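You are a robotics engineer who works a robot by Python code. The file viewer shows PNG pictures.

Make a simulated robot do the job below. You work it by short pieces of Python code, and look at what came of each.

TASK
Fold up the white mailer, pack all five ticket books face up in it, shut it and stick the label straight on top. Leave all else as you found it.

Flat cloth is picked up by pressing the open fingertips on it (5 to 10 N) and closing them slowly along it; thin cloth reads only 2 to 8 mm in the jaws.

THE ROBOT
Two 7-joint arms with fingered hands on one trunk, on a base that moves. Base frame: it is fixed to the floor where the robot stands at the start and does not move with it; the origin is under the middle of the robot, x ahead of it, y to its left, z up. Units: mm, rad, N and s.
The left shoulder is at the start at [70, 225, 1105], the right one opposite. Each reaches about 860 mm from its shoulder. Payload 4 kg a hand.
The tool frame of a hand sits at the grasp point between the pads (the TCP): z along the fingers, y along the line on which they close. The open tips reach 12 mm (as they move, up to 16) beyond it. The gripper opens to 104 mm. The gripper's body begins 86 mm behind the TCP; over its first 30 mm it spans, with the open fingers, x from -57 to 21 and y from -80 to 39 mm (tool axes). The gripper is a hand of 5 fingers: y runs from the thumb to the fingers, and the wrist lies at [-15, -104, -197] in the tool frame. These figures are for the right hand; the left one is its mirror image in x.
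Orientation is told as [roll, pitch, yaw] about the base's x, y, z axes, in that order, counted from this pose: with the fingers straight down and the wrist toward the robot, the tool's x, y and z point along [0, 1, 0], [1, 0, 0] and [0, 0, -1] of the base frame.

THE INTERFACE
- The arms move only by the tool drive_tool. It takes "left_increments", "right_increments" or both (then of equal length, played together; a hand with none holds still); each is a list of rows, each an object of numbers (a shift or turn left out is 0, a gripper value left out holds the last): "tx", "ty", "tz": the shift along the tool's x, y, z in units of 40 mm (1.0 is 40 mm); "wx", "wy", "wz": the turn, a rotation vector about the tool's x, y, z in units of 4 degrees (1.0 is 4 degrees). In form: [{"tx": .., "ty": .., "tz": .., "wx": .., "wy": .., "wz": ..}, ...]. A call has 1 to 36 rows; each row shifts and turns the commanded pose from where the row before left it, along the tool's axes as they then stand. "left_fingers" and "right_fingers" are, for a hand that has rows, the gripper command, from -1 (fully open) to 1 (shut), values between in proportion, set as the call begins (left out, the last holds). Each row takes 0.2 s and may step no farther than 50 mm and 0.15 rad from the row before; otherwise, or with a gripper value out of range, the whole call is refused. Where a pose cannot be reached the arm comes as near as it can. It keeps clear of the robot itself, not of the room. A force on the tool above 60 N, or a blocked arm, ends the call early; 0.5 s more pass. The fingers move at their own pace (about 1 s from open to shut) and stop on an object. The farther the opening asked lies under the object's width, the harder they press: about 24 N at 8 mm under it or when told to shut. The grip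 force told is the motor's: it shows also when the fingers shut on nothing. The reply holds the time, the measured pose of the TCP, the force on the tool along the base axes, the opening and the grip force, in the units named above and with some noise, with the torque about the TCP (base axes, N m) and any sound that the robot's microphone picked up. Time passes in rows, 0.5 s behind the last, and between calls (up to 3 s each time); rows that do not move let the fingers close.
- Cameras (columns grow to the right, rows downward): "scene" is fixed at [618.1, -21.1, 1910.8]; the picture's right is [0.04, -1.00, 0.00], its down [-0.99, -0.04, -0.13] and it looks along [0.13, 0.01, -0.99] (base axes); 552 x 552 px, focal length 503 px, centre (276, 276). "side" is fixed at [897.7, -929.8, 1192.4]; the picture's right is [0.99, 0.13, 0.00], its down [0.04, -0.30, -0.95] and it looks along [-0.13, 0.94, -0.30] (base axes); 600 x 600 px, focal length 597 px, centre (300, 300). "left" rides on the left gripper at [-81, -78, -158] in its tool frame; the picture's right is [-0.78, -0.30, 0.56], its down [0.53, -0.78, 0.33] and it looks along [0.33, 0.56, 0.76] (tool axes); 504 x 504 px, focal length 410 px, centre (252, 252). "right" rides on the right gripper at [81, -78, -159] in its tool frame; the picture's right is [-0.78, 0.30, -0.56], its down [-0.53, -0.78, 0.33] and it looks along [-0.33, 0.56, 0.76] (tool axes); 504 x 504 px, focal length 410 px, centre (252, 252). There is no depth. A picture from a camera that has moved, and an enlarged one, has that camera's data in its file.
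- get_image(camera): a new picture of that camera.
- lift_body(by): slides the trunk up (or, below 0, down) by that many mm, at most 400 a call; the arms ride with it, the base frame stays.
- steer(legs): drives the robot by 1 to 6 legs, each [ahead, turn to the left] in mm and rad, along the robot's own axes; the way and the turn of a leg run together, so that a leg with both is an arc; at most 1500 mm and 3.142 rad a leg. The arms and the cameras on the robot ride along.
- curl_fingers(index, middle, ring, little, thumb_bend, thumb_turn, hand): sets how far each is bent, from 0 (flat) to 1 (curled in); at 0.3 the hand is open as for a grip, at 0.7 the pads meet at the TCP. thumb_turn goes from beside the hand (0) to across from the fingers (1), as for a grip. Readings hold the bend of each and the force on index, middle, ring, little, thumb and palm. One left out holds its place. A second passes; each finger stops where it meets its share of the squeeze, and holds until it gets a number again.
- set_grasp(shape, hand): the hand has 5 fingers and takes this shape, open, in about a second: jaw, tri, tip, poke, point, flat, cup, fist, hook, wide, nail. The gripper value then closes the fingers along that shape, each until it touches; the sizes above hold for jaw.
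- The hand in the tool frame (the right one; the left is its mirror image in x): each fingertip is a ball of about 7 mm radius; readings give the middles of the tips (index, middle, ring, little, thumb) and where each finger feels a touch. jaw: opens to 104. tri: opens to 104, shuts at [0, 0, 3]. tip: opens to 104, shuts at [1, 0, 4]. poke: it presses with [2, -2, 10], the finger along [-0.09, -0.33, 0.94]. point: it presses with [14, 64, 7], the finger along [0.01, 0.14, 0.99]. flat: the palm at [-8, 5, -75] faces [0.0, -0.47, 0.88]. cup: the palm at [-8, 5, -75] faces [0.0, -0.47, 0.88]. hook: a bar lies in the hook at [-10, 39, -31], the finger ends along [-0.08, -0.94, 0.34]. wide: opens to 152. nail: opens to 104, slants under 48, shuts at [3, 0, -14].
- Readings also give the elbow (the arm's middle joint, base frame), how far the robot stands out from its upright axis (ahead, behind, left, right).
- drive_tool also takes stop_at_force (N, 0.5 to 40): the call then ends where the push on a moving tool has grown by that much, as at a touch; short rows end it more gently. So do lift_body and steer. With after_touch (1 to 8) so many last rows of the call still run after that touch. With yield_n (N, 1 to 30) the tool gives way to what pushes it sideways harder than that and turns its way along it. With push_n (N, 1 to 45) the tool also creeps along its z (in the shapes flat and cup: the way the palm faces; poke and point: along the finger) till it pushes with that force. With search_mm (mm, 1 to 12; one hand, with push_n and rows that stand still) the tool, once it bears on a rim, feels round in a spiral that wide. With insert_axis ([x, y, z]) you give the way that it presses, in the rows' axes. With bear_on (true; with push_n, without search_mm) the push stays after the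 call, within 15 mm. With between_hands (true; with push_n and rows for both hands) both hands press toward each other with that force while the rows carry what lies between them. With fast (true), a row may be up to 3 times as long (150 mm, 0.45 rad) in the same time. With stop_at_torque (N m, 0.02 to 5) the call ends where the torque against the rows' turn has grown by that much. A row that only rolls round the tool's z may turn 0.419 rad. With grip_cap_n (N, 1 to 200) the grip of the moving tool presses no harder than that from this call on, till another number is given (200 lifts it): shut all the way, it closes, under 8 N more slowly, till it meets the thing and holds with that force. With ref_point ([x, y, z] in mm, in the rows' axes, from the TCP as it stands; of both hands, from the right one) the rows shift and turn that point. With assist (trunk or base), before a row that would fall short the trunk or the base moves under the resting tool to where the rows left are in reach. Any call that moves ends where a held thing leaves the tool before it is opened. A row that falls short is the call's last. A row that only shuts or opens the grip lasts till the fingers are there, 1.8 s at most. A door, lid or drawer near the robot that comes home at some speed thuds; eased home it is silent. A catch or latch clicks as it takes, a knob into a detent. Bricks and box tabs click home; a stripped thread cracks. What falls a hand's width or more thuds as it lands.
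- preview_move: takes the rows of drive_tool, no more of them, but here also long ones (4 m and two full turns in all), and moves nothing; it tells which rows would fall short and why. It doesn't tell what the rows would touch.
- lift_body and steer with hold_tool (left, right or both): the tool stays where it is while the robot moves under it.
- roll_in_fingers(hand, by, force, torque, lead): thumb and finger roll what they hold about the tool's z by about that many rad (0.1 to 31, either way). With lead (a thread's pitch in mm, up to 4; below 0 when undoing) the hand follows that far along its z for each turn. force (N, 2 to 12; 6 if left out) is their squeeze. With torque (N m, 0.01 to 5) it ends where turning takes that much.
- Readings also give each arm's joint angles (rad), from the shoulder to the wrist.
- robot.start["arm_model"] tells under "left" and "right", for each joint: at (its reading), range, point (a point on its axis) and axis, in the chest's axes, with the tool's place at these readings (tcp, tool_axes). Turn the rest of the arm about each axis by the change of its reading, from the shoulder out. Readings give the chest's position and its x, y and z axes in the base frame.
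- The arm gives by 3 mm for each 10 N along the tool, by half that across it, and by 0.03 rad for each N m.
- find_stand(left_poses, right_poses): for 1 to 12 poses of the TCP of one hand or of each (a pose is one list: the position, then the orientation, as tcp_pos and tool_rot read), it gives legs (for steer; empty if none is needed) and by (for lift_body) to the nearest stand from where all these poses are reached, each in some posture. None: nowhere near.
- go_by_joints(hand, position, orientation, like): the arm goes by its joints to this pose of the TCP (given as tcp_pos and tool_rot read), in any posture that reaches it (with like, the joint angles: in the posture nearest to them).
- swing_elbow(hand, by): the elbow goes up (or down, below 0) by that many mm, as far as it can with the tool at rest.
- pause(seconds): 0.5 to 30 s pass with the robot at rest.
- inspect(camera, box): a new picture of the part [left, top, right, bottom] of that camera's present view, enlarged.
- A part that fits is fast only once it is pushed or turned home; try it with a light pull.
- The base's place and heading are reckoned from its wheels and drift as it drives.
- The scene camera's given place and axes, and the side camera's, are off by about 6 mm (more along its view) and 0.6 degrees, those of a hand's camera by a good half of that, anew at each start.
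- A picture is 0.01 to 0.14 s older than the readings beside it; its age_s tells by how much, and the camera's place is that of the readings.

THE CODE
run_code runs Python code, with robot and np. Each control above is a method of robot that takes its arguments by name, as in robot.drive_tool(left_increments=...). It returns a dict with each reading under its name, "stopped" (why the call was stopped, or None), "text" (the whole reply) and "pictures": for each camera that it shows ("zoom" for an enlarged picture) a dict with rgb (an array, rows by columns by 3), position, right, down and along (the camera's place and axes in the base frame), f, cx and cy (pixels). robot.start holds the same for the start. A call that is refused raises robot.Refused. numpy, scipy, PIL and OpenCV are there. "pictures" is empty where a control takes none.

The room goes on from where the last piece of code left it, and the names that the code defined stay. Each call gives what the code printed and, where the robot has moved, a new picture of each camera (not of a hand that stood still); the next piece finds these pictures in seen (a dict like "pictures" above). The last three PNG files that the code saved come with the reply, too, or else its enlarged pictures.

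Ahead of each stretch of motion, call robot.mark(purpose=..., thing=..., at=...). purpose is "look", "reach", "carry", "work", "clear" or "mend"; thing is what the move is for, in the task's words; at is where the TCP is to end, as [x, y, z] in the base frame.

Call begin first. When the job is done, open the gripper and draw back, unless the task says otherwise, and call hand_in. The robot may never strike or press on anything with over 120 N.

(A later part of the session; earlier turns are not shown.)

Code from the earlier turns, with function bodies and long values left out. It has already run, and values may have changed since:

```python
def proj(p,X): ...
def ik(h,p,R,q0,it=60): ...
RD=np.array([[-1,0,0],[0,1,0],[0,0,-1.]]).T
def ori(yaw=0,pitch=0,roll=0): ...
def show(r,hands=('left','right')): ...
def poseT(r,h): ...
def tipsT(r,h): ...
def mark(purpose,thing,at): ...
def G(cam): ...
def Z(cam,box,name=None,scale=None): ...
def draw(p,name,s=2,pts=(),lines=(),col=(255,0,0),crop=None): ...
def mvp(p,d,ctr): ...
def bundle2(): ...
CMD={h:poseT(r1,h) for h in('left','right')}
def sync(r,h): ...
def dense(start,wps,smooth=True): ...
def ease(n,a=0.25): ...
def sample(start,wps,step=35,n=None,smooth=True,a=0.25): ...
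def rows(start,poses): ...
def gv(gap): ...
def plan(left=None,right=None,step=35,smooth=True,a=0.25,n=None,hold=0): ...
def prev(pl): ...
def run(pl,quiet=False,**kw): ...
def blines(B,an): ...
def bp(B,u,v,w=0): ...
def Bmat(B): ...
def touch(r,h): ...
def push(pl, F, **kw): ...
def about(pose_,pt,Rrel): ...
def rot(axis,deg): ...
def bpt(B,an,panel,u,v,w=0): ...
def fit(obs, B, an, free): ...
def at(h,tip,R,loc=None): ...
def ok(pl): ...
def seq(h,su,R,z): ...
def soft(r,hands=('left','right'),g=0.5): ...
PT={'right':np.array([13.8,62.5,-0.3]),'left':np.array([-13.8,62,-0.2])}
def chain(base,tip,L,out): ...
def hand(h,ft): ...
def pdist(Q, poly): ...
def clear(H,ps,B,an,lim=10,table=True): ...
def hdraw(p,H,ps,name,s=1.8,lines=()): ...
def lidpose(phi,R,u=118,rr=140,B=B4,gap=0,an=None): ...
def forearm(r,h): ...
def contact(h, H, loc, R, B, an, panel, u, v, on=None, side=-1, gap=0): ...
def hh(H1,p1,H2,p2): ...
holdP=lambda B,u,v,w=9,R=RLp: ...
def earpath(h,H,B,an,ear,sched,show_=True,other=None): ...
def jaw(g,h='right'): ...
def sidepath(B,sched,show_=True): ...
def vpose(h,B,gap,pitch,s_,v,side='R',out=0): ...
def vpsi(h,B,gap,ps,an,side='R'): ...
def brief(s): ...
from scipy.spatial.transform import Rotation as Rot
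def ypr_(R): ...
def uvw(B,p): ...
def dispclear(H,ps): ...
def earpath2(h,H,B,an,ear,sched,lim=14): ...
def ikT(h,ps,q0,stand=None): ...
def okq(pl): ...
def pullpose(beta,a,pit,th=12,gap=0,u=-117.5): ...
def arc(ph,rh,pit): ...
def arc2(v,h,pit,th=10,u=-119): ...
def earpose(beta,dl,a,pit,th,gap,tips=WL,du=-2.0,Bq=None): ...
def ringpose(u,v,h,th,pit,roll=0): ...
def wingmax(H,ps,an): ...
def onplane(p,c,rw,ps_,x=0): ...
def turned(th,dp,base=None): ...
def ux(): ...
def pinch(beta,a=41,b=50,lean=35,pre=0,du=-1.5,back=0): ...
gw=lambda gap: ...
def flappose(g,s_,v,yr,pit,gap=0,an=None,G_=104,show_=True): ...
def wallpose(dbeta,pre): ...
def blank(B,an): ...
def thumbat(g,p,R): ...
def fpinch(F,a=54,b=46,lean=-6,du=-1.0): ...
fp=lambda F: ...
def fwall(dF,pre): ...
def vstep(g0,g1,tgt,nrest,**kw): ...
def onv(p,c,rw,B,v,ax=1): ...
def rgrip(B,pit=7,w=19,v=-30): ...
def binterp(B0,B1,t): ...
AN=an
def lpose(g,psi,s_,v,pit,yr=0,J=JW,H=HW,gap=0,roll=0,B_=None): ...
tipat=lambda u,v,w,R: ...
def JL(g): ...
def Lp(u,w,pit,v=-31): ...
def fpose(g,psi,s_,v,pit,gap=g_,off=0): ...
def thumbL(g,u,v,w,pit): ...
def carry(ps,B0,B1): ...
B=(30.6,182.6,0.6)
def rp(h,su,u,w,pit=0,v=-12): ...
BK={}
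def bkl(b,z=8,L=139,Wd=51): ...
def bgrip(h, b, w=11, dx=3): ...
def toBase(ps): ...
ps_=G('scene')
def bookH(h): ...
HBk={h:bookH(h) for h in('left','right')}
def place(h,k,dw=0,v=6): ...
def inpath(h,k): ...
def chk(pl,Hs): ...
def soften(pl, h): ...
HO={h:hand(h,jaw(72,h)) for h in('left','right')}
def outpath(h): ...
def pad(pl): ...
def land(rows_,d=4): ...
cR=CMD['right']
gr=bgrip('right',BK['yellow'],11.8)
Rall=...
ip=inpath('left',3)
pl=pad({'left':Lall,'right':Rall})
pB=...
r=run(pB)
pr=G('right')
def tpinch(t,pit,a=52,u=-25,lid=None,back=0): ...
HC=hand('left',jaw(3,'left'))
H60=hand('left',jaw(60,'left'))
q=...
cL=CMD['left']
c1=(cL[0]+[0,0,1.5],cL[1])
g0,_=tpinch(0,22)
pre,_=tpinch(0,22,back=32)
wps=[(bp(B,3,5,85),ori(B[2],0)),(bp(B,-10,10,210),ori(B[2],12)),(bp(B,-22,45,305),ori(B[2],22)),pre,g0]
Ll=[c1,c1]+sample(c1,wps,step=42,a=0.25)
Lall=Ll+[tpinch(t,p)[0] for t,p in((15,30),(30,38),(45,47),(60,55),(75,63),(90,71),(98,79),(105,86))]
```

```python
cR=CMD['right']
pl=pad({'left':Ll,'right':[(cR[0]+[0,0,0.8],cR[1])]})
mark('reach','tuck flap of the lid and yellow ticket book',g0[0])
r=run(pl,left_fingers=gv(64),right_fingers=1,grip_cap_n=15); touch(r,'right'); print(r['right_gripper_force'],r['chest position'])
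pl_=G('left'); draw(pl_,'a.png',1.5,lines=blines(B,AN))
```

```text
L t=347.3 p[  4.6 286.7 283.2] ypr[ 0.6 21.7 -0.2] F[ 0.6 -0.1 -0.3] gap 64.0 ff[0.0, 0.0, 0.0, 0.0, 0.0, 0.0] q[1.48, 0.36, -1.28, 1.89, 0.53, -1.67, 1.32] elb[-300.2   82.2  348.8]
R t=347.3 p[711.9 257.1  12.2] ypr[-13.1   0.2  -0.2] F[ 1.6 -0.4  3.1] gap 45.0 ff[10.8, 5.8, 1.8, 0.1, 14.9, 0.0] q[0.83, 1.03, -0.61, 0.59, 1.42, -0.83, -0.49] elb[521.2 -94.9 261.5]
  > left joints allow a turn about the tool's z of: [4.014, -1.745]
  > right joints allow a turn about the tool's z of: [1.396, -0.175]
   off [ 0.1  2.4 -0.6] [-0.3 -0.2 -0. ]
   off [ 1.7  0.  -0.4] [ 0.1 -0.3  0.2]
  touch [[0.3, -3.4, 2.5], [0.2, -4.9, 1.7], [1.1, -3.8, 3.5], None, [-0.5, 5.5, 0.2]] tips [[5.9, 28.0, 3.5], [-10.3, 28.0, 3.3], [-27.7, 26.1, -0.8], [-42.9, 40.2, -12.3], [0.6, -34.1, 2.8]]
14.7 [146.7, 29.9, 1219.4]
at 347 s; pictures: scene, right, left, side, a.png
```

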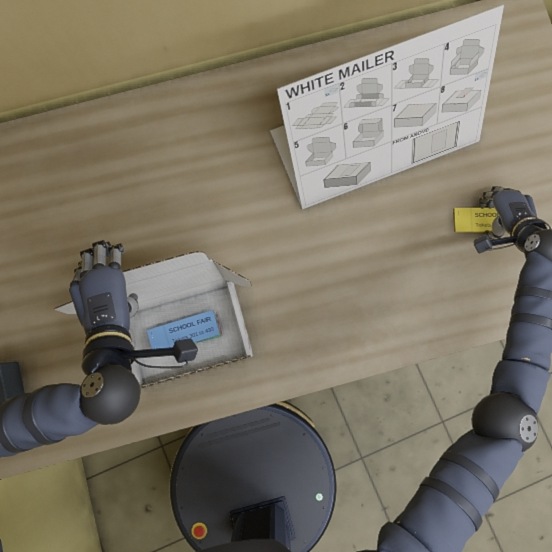

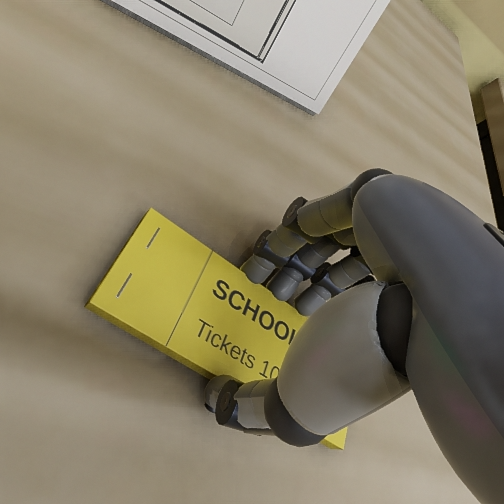

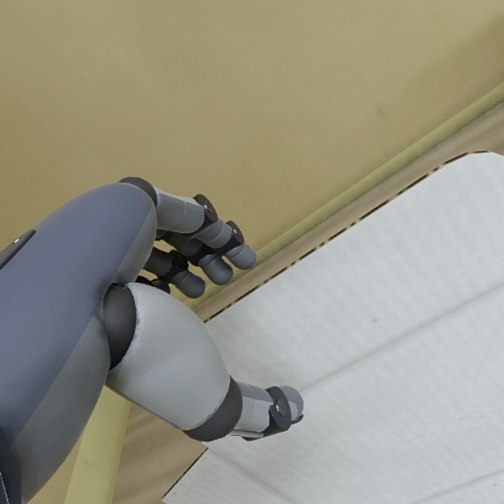

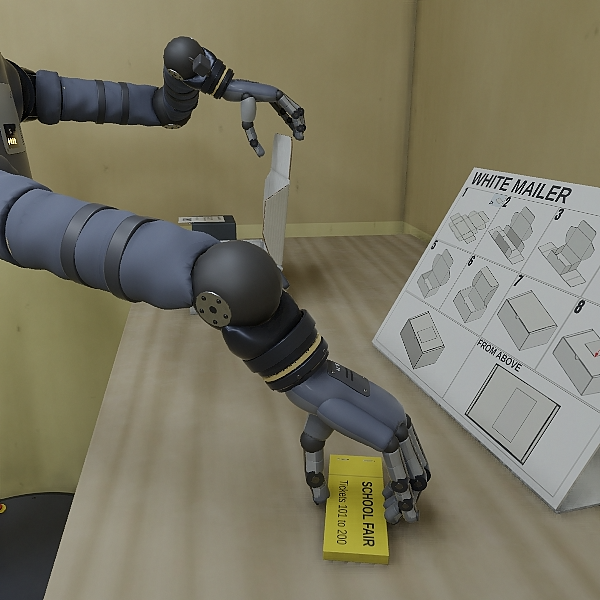

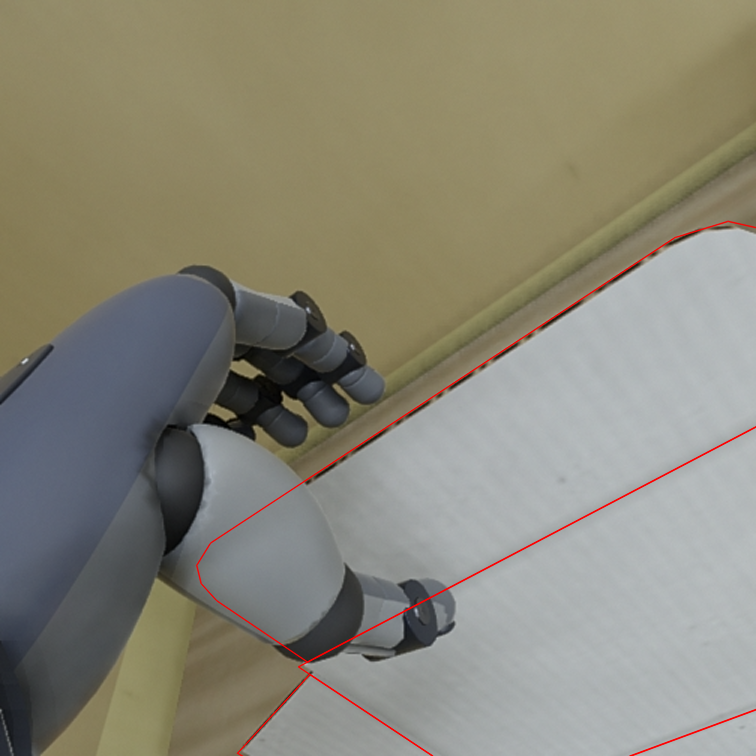

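```python
cR=CMD['right']; cL=CMD['left']
stageR=(np.array([400,165,118.]),ori(-2,0))
Rall=sample(cR,[(cR[0]+[-3,-2,30],cR[1]),(np.array([640,228,90.]),ori(-10,0)),stageR],step=44,a=0.25); print(len(Rall))
pl={'left':[(cL[0]+[0,-1.5,0],cL[1])]*5,'right':Rall[:5]}
mark('work','tuck flap of the lid',tpinch(105,86)[0][0])
if ok(pl):
    r=run(pl,left_fingers=1,grip_cap_n=12); touch(r,'left'); touch(r,'right'); print(r['left_moment'])
    pd=G('side'); z=Z('side',[180,70,380,270]); draw(z,'a.png',1.5,lines=blines(B,AN))
```

```text
11
5 rows ok
L t=349.6 p[  4.  284.5 284.2] ypr[ 0.6 21.7 -0.2] F[ 0.2 -0.5  0.7] gap 1.6 ff[1.9, 0.1, 0.0, 0.0, 1.8, 0.0] q[1.48, 0.36, -1.28, 1.9, 0.53, -1.68, 1.32] elb[-303.3   81.   347.7]
R t=349.6 p[600.3 214.8  98.2] ypr[-8.4 -0.3  0.2] F[-0.1  0.3 -0.1] gap 44.7 ff[6.6, 3.8, 1.4, 0.0, 11.8, 0.0] q[0.5, 1.45, -0.61, 1.46, 1.4, -0.82, 0.14] elb[ 568.3 -199.9  335.1]
  > left joints allow a turn about the tool's z of: [4.014, -1.745]
  > right joints allow a turn about the tool's z of: [2.618, -1.396]
   off [-0.6  1.7  0.4] [-0.3 -0.2 -0. ]
   off [ 1.  -0.  -0.9] [-0.2  0.3  0.1]
  touch [[-2.0, -0.1, -19.9], None, None, None, [-0.6, 8.0, 0.5]] tips [[-5.5, 6.9, 5.3], [10.9, 8.3, 3.9], [27.5, 11.0, 0.6], [42.9, 13.1, -11.8], [0.2, -14.2, 4.5]]
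  touch [[0.1, -5.0, 0.5], [-0.6, -5.5, 0.6], [0.4, -3.2, 4.5], None, [-0.5, 4.9, 0.6]] tips [[5.9, 28.0, 3.5], [-10.3, 28.0, 3.3], [-27.7, 26.1, -0.8], [-42.8, 38.6, -10.6], [0.4, -34.2, 2.8]]
[-0.01, 0.03, 0.02]
at 350 s; pictures: scene, right, left, side, a.png
```

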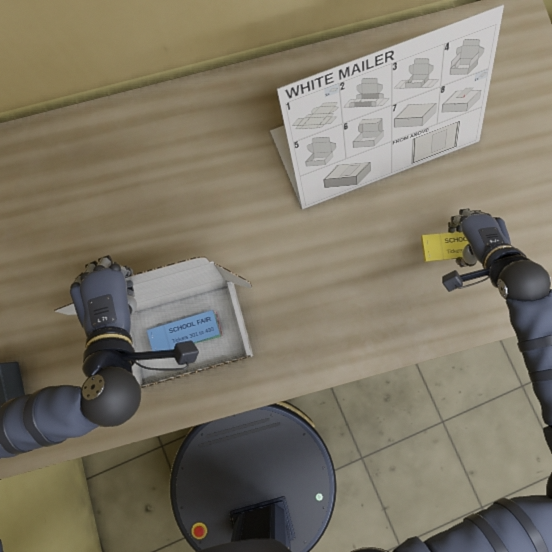

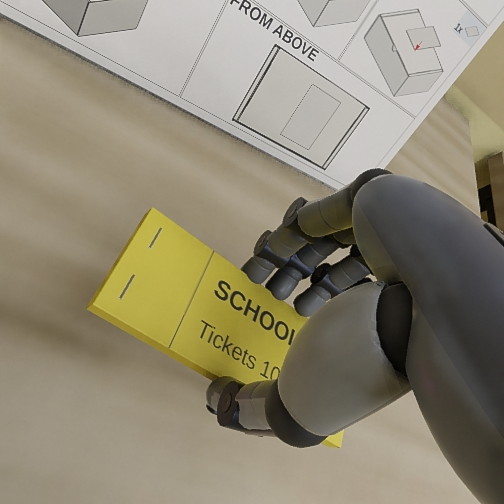

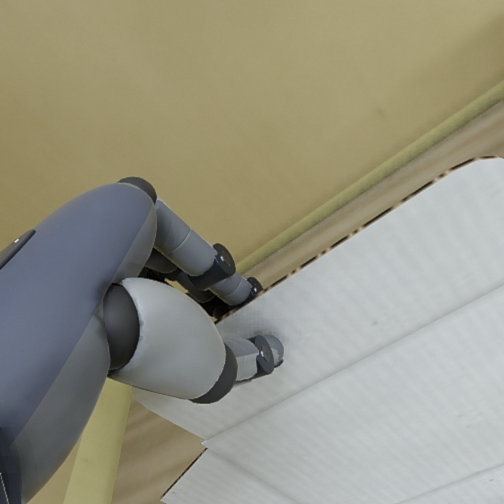

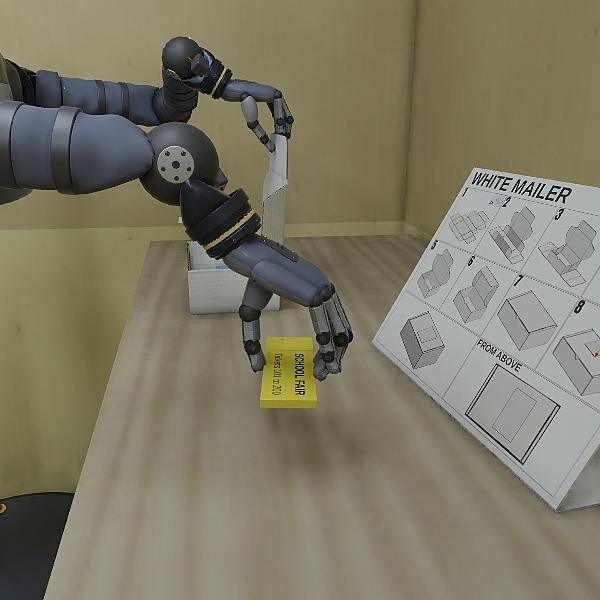

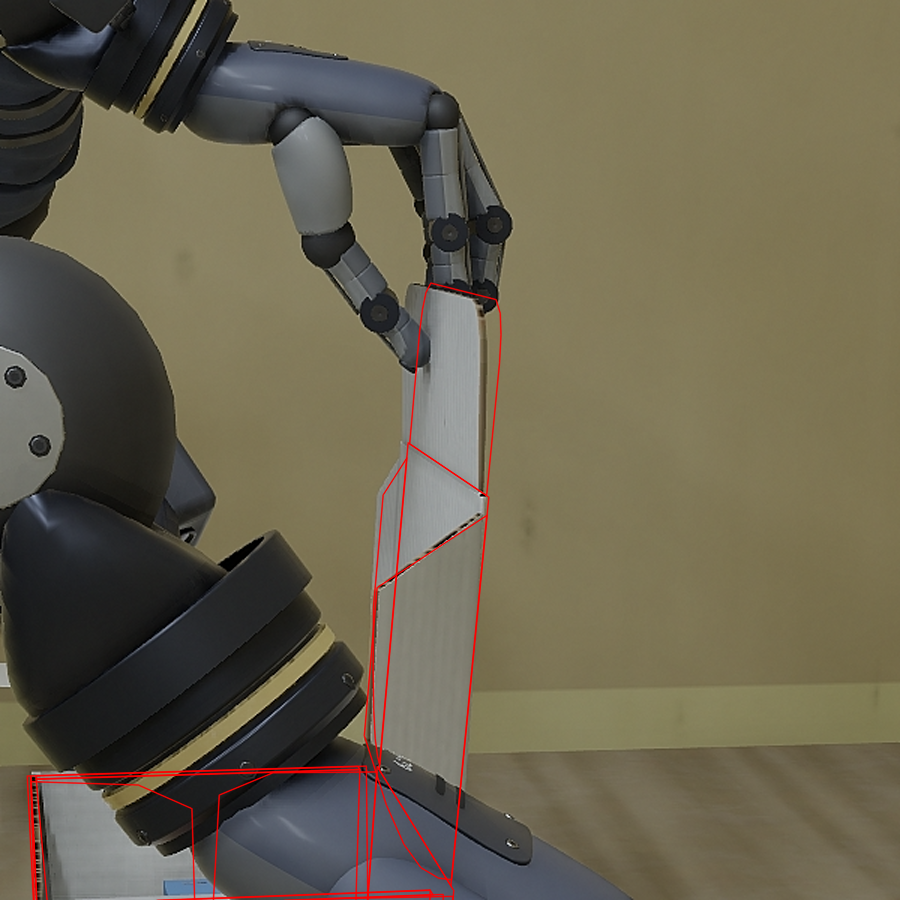

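```python
Lr=[tpinch(t,p)[0] for t,p in((8,25),(18,29),(29,35),(40,42),(51,49),(60,55))]
pl=pad({'left':Lr,'right':Rall[5:]})
if ok(pl):
    r=run(pl); touch(r,'left'); print(r['left_moment'])
    z=Z('side',[180,70,380,270]); draw(z,'a.png',1.5,lines=blines(B,dict(AN,tuck=60)))
    c=proj(ps_,bp(B,0,0,30))[0].astype(int); z3=Z('scene',[c[0]-110,c[1]-110,c[0]+110,c[1]+110]); draw(z3,'b.png',1.8,lines=blines(B,dict(AN,tuck=60)))
```

```text
6 rows ok
L t=352.2 p[  3.9 234.3 265.9] ypr[ 0.2 55.3  0.3] F[ 0.5 -1.4  6.2] gap 0.0 ff[5.5, 1.7, 5.8, 2.5, 10.7, 0.1] q[1.4, 0.38, -1.69, 2.19, -0.26, -1.84, 1.61] elb[-309.2   76.5  314.7]
R t=352.2 p[401.7 166.1 117. ] ypr[-2.   0.1  0.1] F[ 0.8 -0.1 -0.4] gap 44.2 ff[7.1, 3.5, 1.1, 0.0, 11.5, 0.0] q[0.46, 1.5, -0.62, 2.12, 1.0, -0.97, 0.78] elb[ 567.6 -209.5  346.5]
  > left joints allow a turn about the tool's z of: [2.094, -1.047]
  > right joints allow a turn about the tool's z of: [2.269, -3.491]
   off [-1.1 -1.2  4.8] [ 0.3  0.2 -0.2]
   off [ 1.7  1.1 -1. ] [0.1 0.1 0. ]
  touch [[0.2, -5.6, 0.2], [-0.9, -6.3, 1.7], [0.0, -3.9, 0.3], [-1.8, -5.7, 0.4], [0.5, 5.3, -0.6]] tips [[-7.1, 2.9, 4.2], [10.6, 4.3, 1.6], [27.0, 2.2, 0.9], [43.5, 4.6, -12.0], [-1.3, -9.8, 3.4]]
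[0.22, 0.12, -0.07]
at 352 s; pictures: scene, right, left, side, a.png, b.png
```

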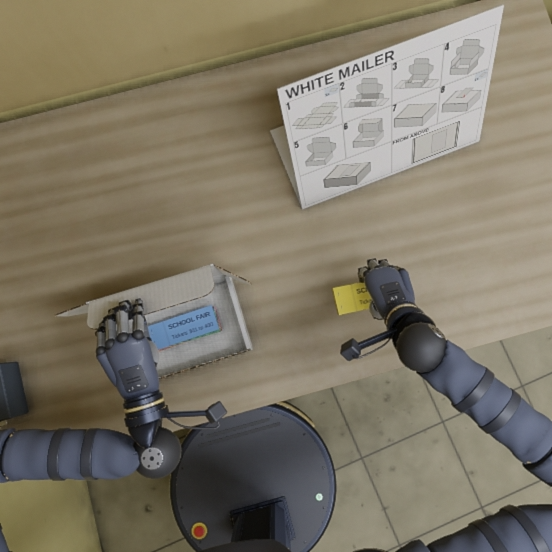

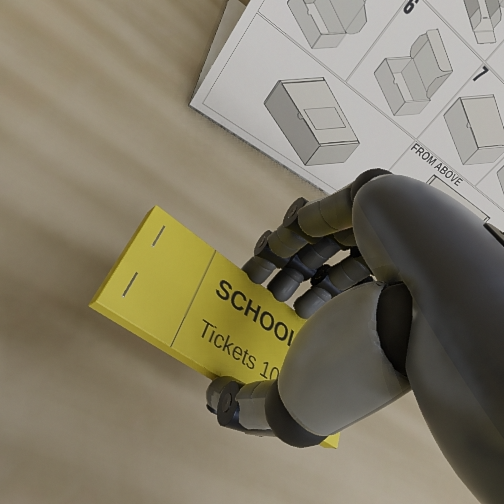

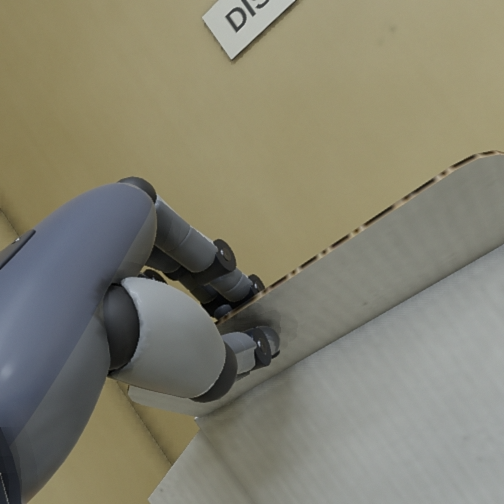

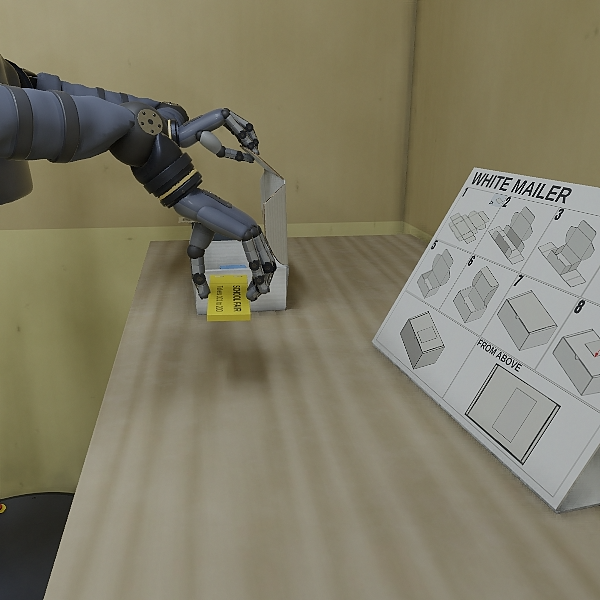

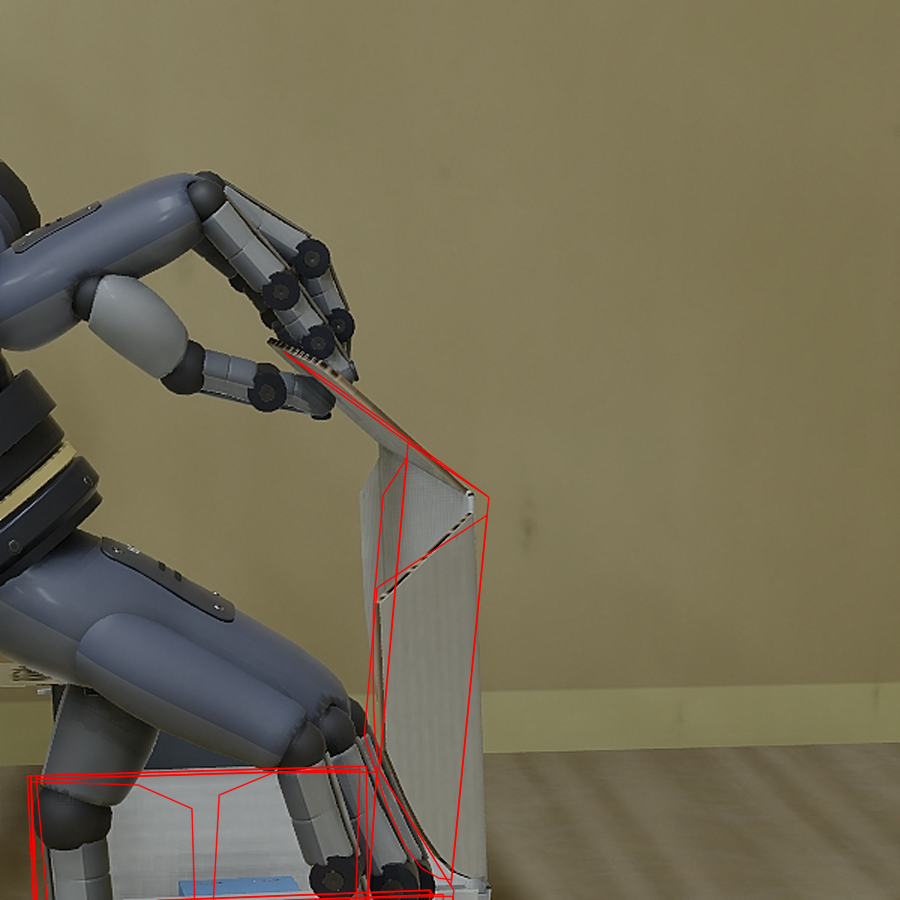

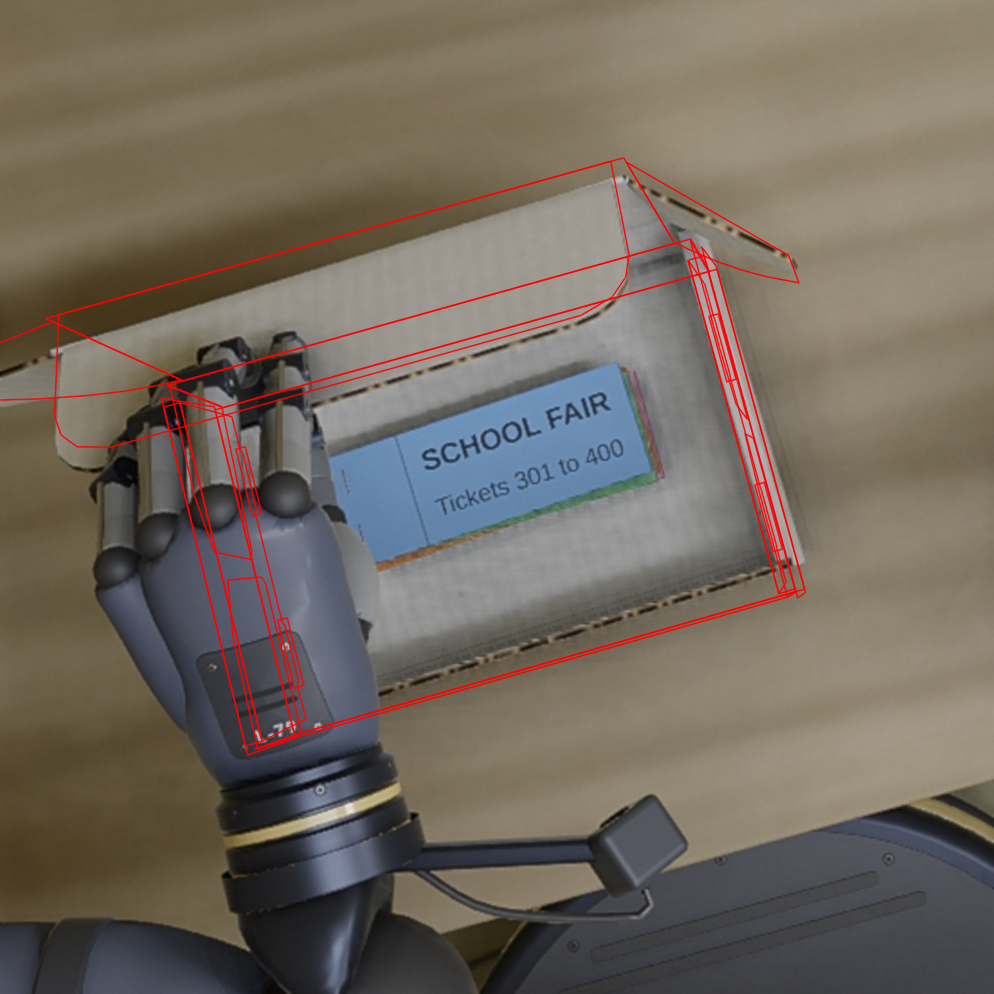

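```python
s=1.8
obs=[(z3,797/s,563/s,'oR',198,-79,0),(z3,704/s,238/s,'oR',198,79,0),(z3,623/s,178/s,'lid',110.7,305.8,0),(z3,53/s,353/s,'lid',-110.7,305.8,0),(z3,792/s,258/s,'wR',178,275,0),
(z,471/1.5,494/1.5,'lid',110.7,305.8,0),(z,490/1.5,886/1.5,'B',118,154.5,0),(z,378/1.5,600/1.5,'wR',178,275,0),(z,361/1.5,496/1.5,'wL',-178,275,0),(z3,590/s,314/s,'tuck',85,377,0)]
b,an=fit(obs,B,dict(AN,tuck=50,lid=8),['X','Y','yaw','B','lid','tuck','wR'])
draw(z,'a.png',1.5,lines=blines(b,an)); draw(z3,'b.png',1.8,lines=blines(b,an))
p,R=poseT(r,'left'); M=blank(b,an)[1]['tuck']; print([ (np.linalg.inv(M)@np.r_[t,1])[:3].round(1) for t in tipsT(r,'left')])
```

```text
fit {'X': 32.3, 'Y': 191.4, 'yaw': 2.3, 'B': 83.9, 'lid': 8.4, 'tuck': 44.1, 'wR': 42.5} res mm [2.2 9.  1.8 0.4 0.5 0.8 1.3 1.9 0.7 3.2]
[array([-19.4, 353.5,  -5.2]), array([-37.1, 355.9,  -6.6]), array([-53.6, 355.9,  -4.8]), array([-70.3, 368.6,  -5.6]), array([-25.5, 352.2,   7.3])]
at 352 s; pictures: a.png, b.png
```

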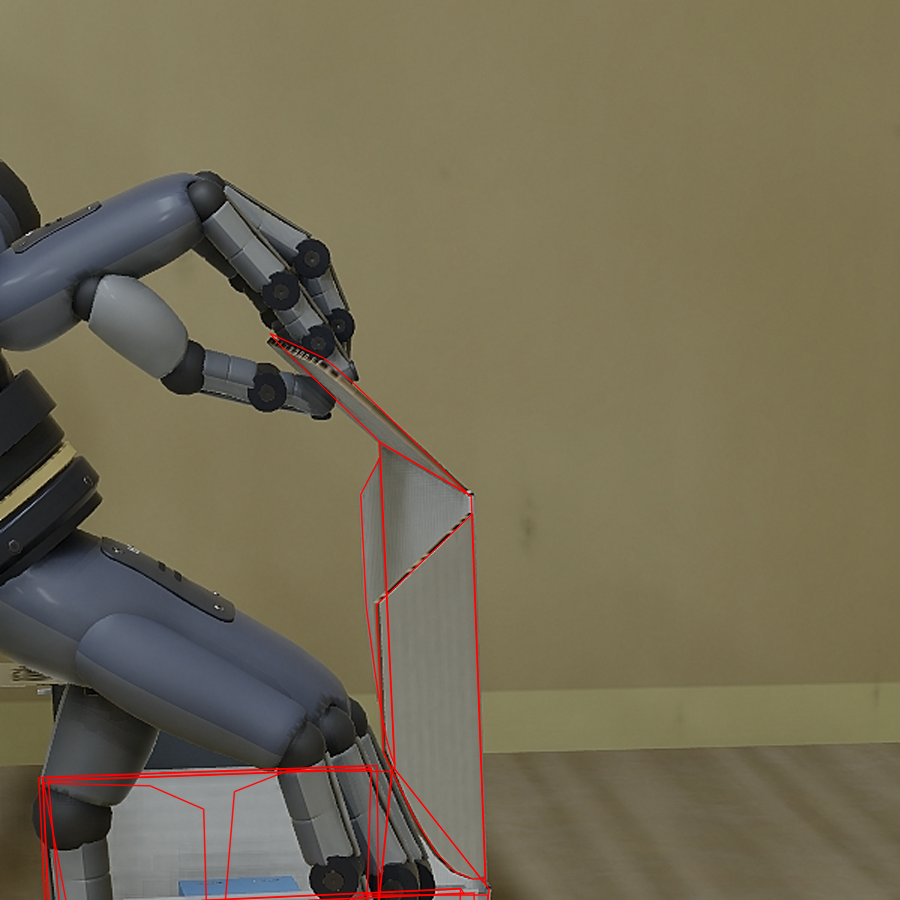

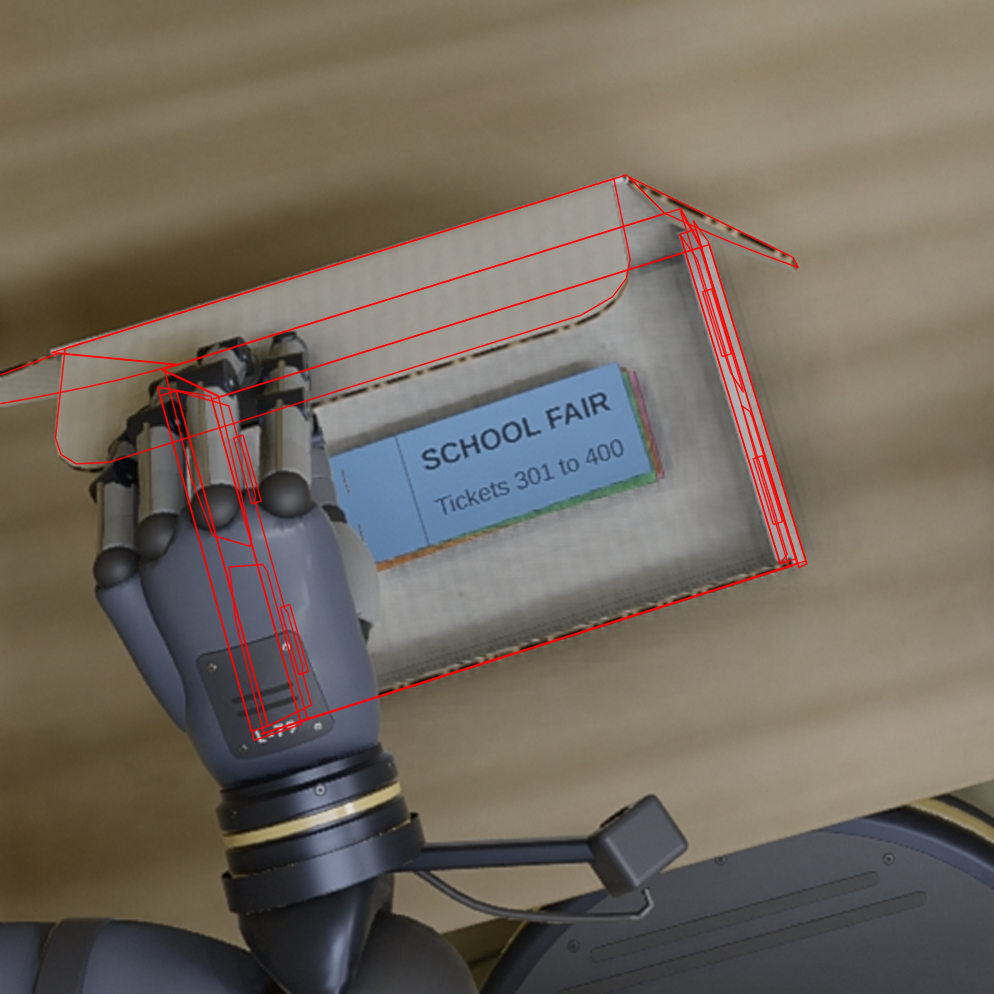

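```python
B=tuple(float(x) for x in b[:3]); AN=dict(an)
p1=Z('side',[130,230,400,500]); p2=Z('scene',[180,180,400,400])
print(p1['rgb'].shape,p2['rgb'].shape)
draw(p1,'a.png',1.5,lines=blines(B,AN)); draw(p2,'b.png',1.5,lines=blines(B,AN))
pl_=G('left'); draw(pl_,'c.png',1.8)
```

```text
(600, 600, 3) (552, 552, 3)
at 352 s; pictures: a.png, b.png, c.png
```

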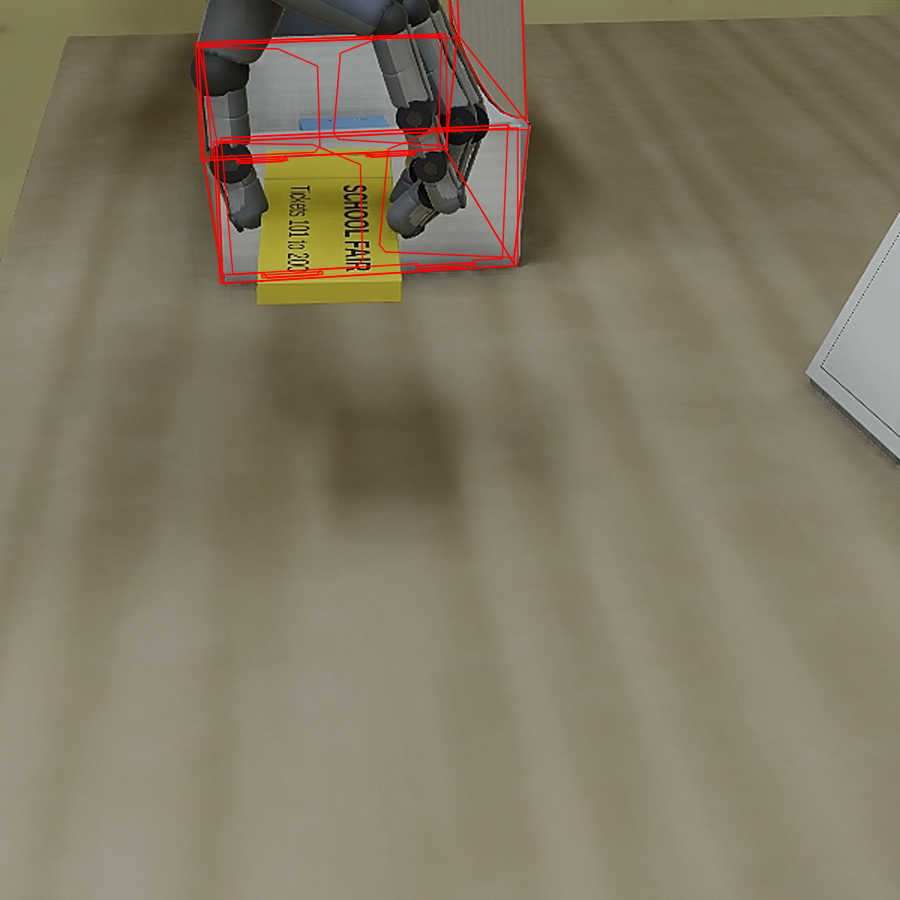

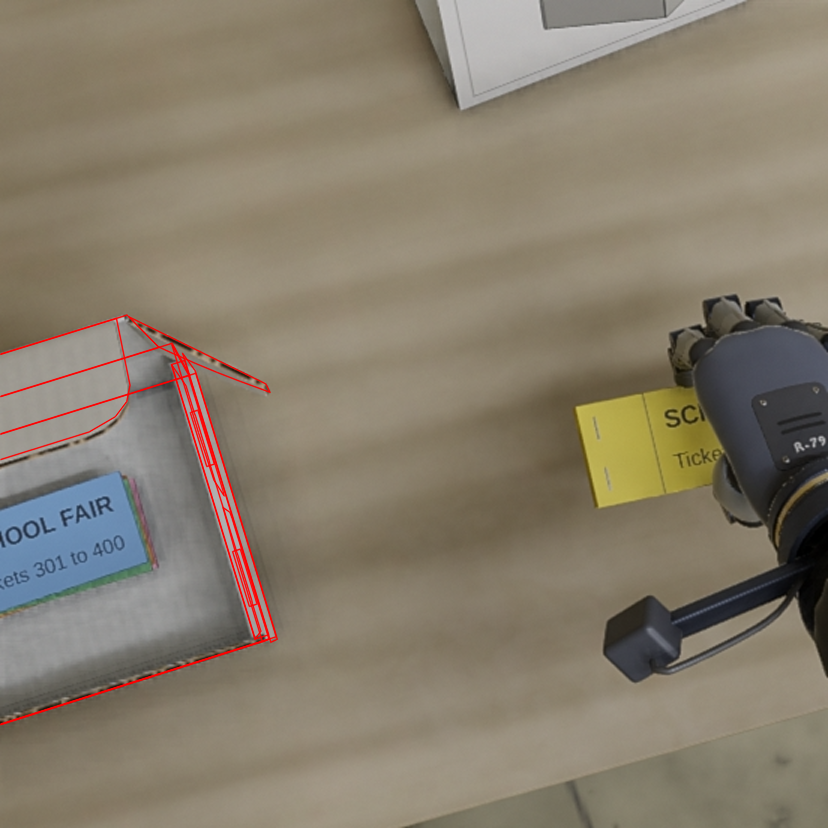

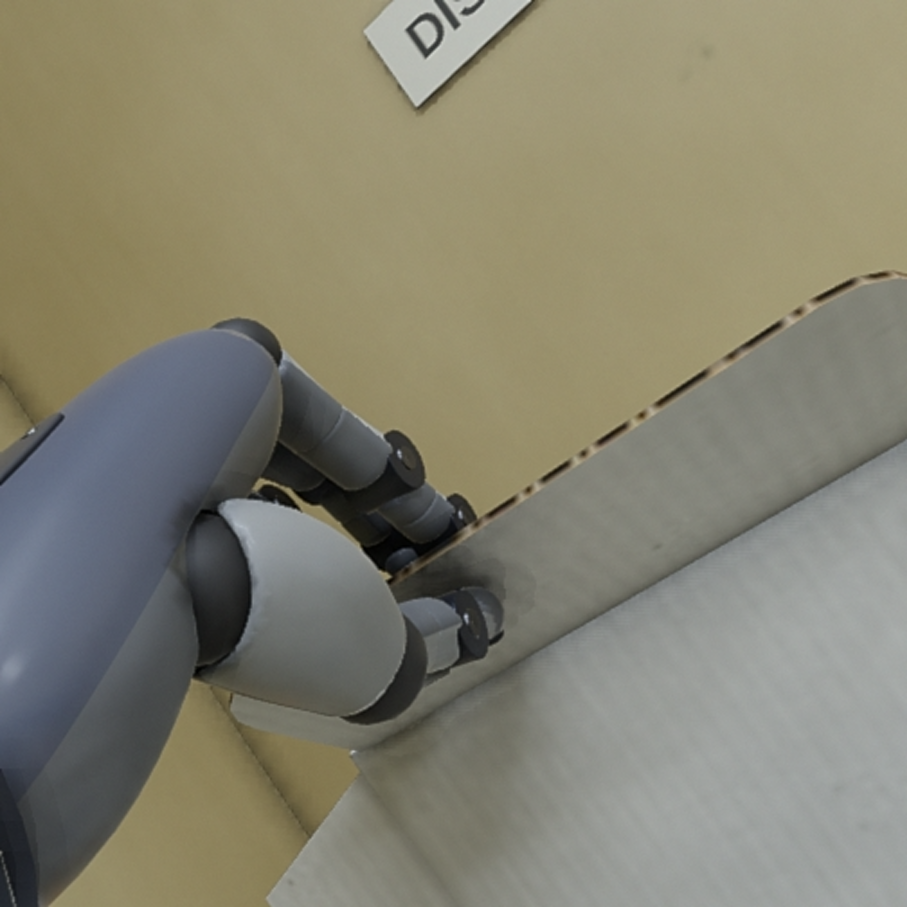

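```python
p1=G('side'); p2=G('scene')
draw(p1,'a.png',1.6); draw(p2,'b.png',1.7)
show(r); touch(r,'left'); print(CMD['left'][0], Rot.from_matrix(CMD['left'][1]@RD.T).as_euler('ZXY',degrees=True)); print(PT)
print(proj(p1,bp(B,0,0,150)),proj(p2,bp(B,0,0,150)))
```

```text
L t=352.2 p[  3.9 234.3 265.9] ypr[ 0.2 55.3  0.3] F[ 0.5 -1.4  6.2] gap 0.0 ff[5.5, 1.7, 5.8, 2.5, 10.7, 0.1] q[1.4, 0.38, -1.69, 2.19, -0.26, -1.84, 1.61] elb[-309.2   76.5  314.7]
R t=352.2 p[401.7 166.1 117. ] ypr[-2.   0.1  0.1] F[ 0.8 -0.1 -0.4] gap 44.2 ff[7.1, 3.5, 1.1, 0.0, 11.5, 0.0] q[0.46, 1.5, -0.62, 2.12, 1.0, -0.97, 0.78] elb[ 567.6 -209.5  346.5]
  > left joints allow a turn about the tool's z of: [2.094, -1.047]
  > right joints allow a turn about the tool's z of: [2.269, -3.491]
  touch [[0.2, -5.6, 0.2], [-0.9, -6.3, 1.7], [0.0, -3.9, 0.3], [-1.8, -5.7, 0.4], [0.5, 5.3, -0.6]] tips [[-7.1, 2.9, 4.2], [10.6, 4.3, 1.6], [27.0, 2.2, 0.9], [43.5, 4.6, -12.0], [-1.3, -9.8, 3.4]]
[  5.  235.5 261.1] [ 0.6 55.  -0. ]
{'right': array([13.8, 62.5, -0.3]), 'left': array([-13.8,  62. ,  -0.2])}
[[232.  217.1]] [[173.1 329.9]]
at 352 s; pictures: a.png, b.png
```

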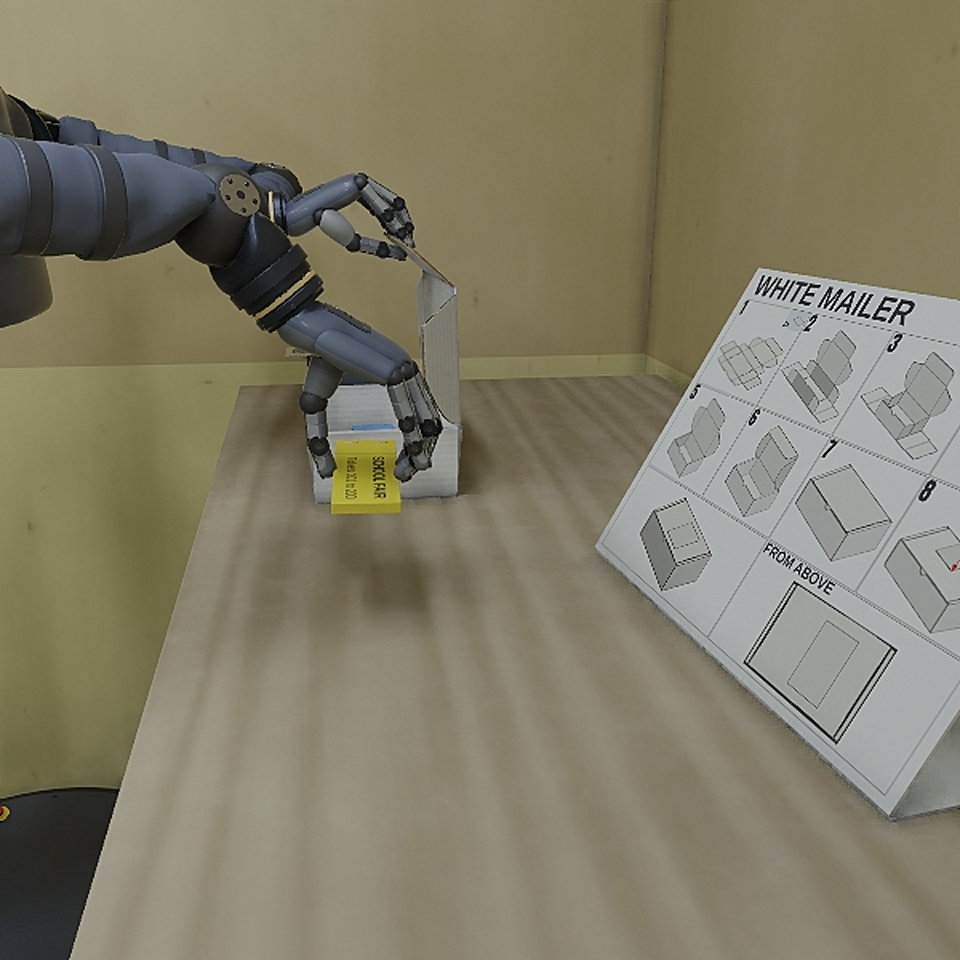

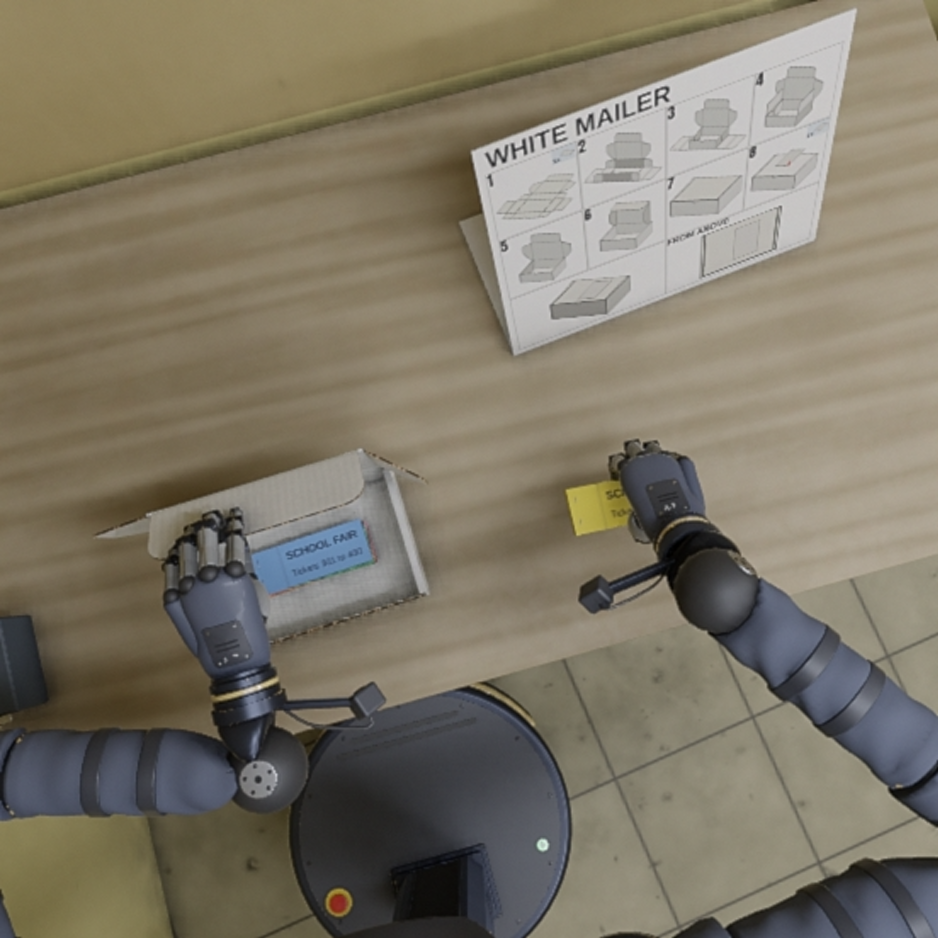

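```python
Hl=hand('left',r['left_fingertips'])
pm,Rm=poseT(r,'left'); pin=pm+Rm[:,2]*3.5
print('pinch in tuck coords',np.linalg.inv(blank(B,AN)[1]['tuck'])@np.r_[pin,1])
q=np.array(r['left_joint angles']); print(robot.start['arm_model']['left']['joints'] if 'joints' in robot.start['arm_model']['left'] else {k:v for k,v in robot.start['arm_model']['left'].items() if k=='range'})
for t,pit,lid in[(44,55,8.4),(60,64,10),(75,73,12),(90,81,14),(102,86,15)]:
    ps,a_=tpinch(t,pit,48,-27,lid); q,ep,er,mg,el=ikT('left',ps,q)
    print(t,ps[0].round(1),clear(Hl,ps,B,a_,20)[:4],round(ep,1),round(er,3),round(mg,2),q.round(2),el.round(),dispclear(Hl,ps))
```

```text
pinch in tuck coords [-26.6 353.5  -2.4   1. ]
{'range': [[-1.15192, 2.96706], [-0.40143, 2.56563], [-2.56563, 2.56563], [0.03491, 2.51327], [-2.86234, 2.86234], [-2.00713, 2.00713], [-3.00197, 3.00197]]}
44 [  3.7 232.4 264.4] [(-6.2, 'tuck', 'R3', [-54, 357, -2])] 0.0 0.0 0.32 [ 0.5  0.1 -0.9  2.2 -0.8 -1.3  0.7] [-212.  -74.   79.] (333, 'L3')
60 [  4.2 219.5 251.7] [(-5.8, 'tuck', 'R3', [-54, 356, -2])] 0.0 0.0 0.34 [ 0.4  0.1 -0.9  2.2 -1.  -1.2  0.9] [-233. -107.   64.] (317, 'wrist')
75 [  4.6 209.8 237.2] [(-5.5, 'tuck', 'R3', [-54, 356, -3])] 0.0 0.0 0.4 [ 0.3  0.2 -1.   2.1 -1.3 -1.1  1.2] [-253. -130.   58.] (302, 'wrist')
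90 [  4.8 204.3 221.9] [(-5.4, 'tuck', 'I3', [-20, 352, -3])] 0.0 0.0 0.5 [ 0.3  0.2 -1.   2.  -1.6 -1.1  1.4] [-271. -133.   60.] (292, 'wrist')
102 [  4.8 204.3 210.7] [(-5.7, 'tuck', 'I3', [-20, 352, -2])] 0.0 0.0 0.59 [ 0.3  0.3 -1.1  1.9 -1.7 -1.1  1.6] [-281. -125.   65.] (287, 'wrist')
at 352 s; pictures: none, as the robot has not moved
```

```python
wps=[]
for t,pit,lid in[(60,64,10),(75,73,12),(90,80,14),(101,85,15)]:
    ps,a_=tpinch(t,pit,48,-27,lid); wps.append((ps[0]+[0.5,0,-3.5],ori(1.5,pit)))
pl=plan(left=wps,step=14,n=10,hold=1)
if ok(pl):
    mark('work','tuck flap of the white mailer',wps[-1][0])
    r=run(pl); touch(r,'left')
    p1=Z('side',[150,120,350,320]); draw(p1,'a.png',1.5,lines=blines(B,a_))
    p2=Z('scene',[40,230,280,470]); draw(p2,'b.png',1.5,lines=blines(B,a_))
```

```text
11 rows ok
L t=354.6 p[  5.2 203.2 213. ] ypr[-1.3 85.7  2.4] F[ 2.  -1.7  9.2] gap 1.2 ff[9.8, 4.5, 7.7, 0.0, 11.1, 0.0] q[1.08, 0.34, -1.91, 1.94, -1.17, -1.88, 1.67] elb[-301.6   46.5  210.3]
  > left joints allow a turn about the tool's z of: [2.967, -1.745]
   off [-0.1 -0.9  5. ] [ 0.7  0.2 -0.4]
  touch [[-0.1, -4.0, 1.4], [2.3, -2.8, 6.4], [1.7, -3.9, 3.8], None, [0.7, 2.7, -7.0]] tips [[-6.6, 4.7, 4.9], [10.4, 4.9, 1.6], [26.4, 4.3, 0.4], [43.1, -0.2, -12.3], [-1.3, -9.8, 3.4]]
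at 355 s; pictures: scene, left, side, a.png, b.png
```

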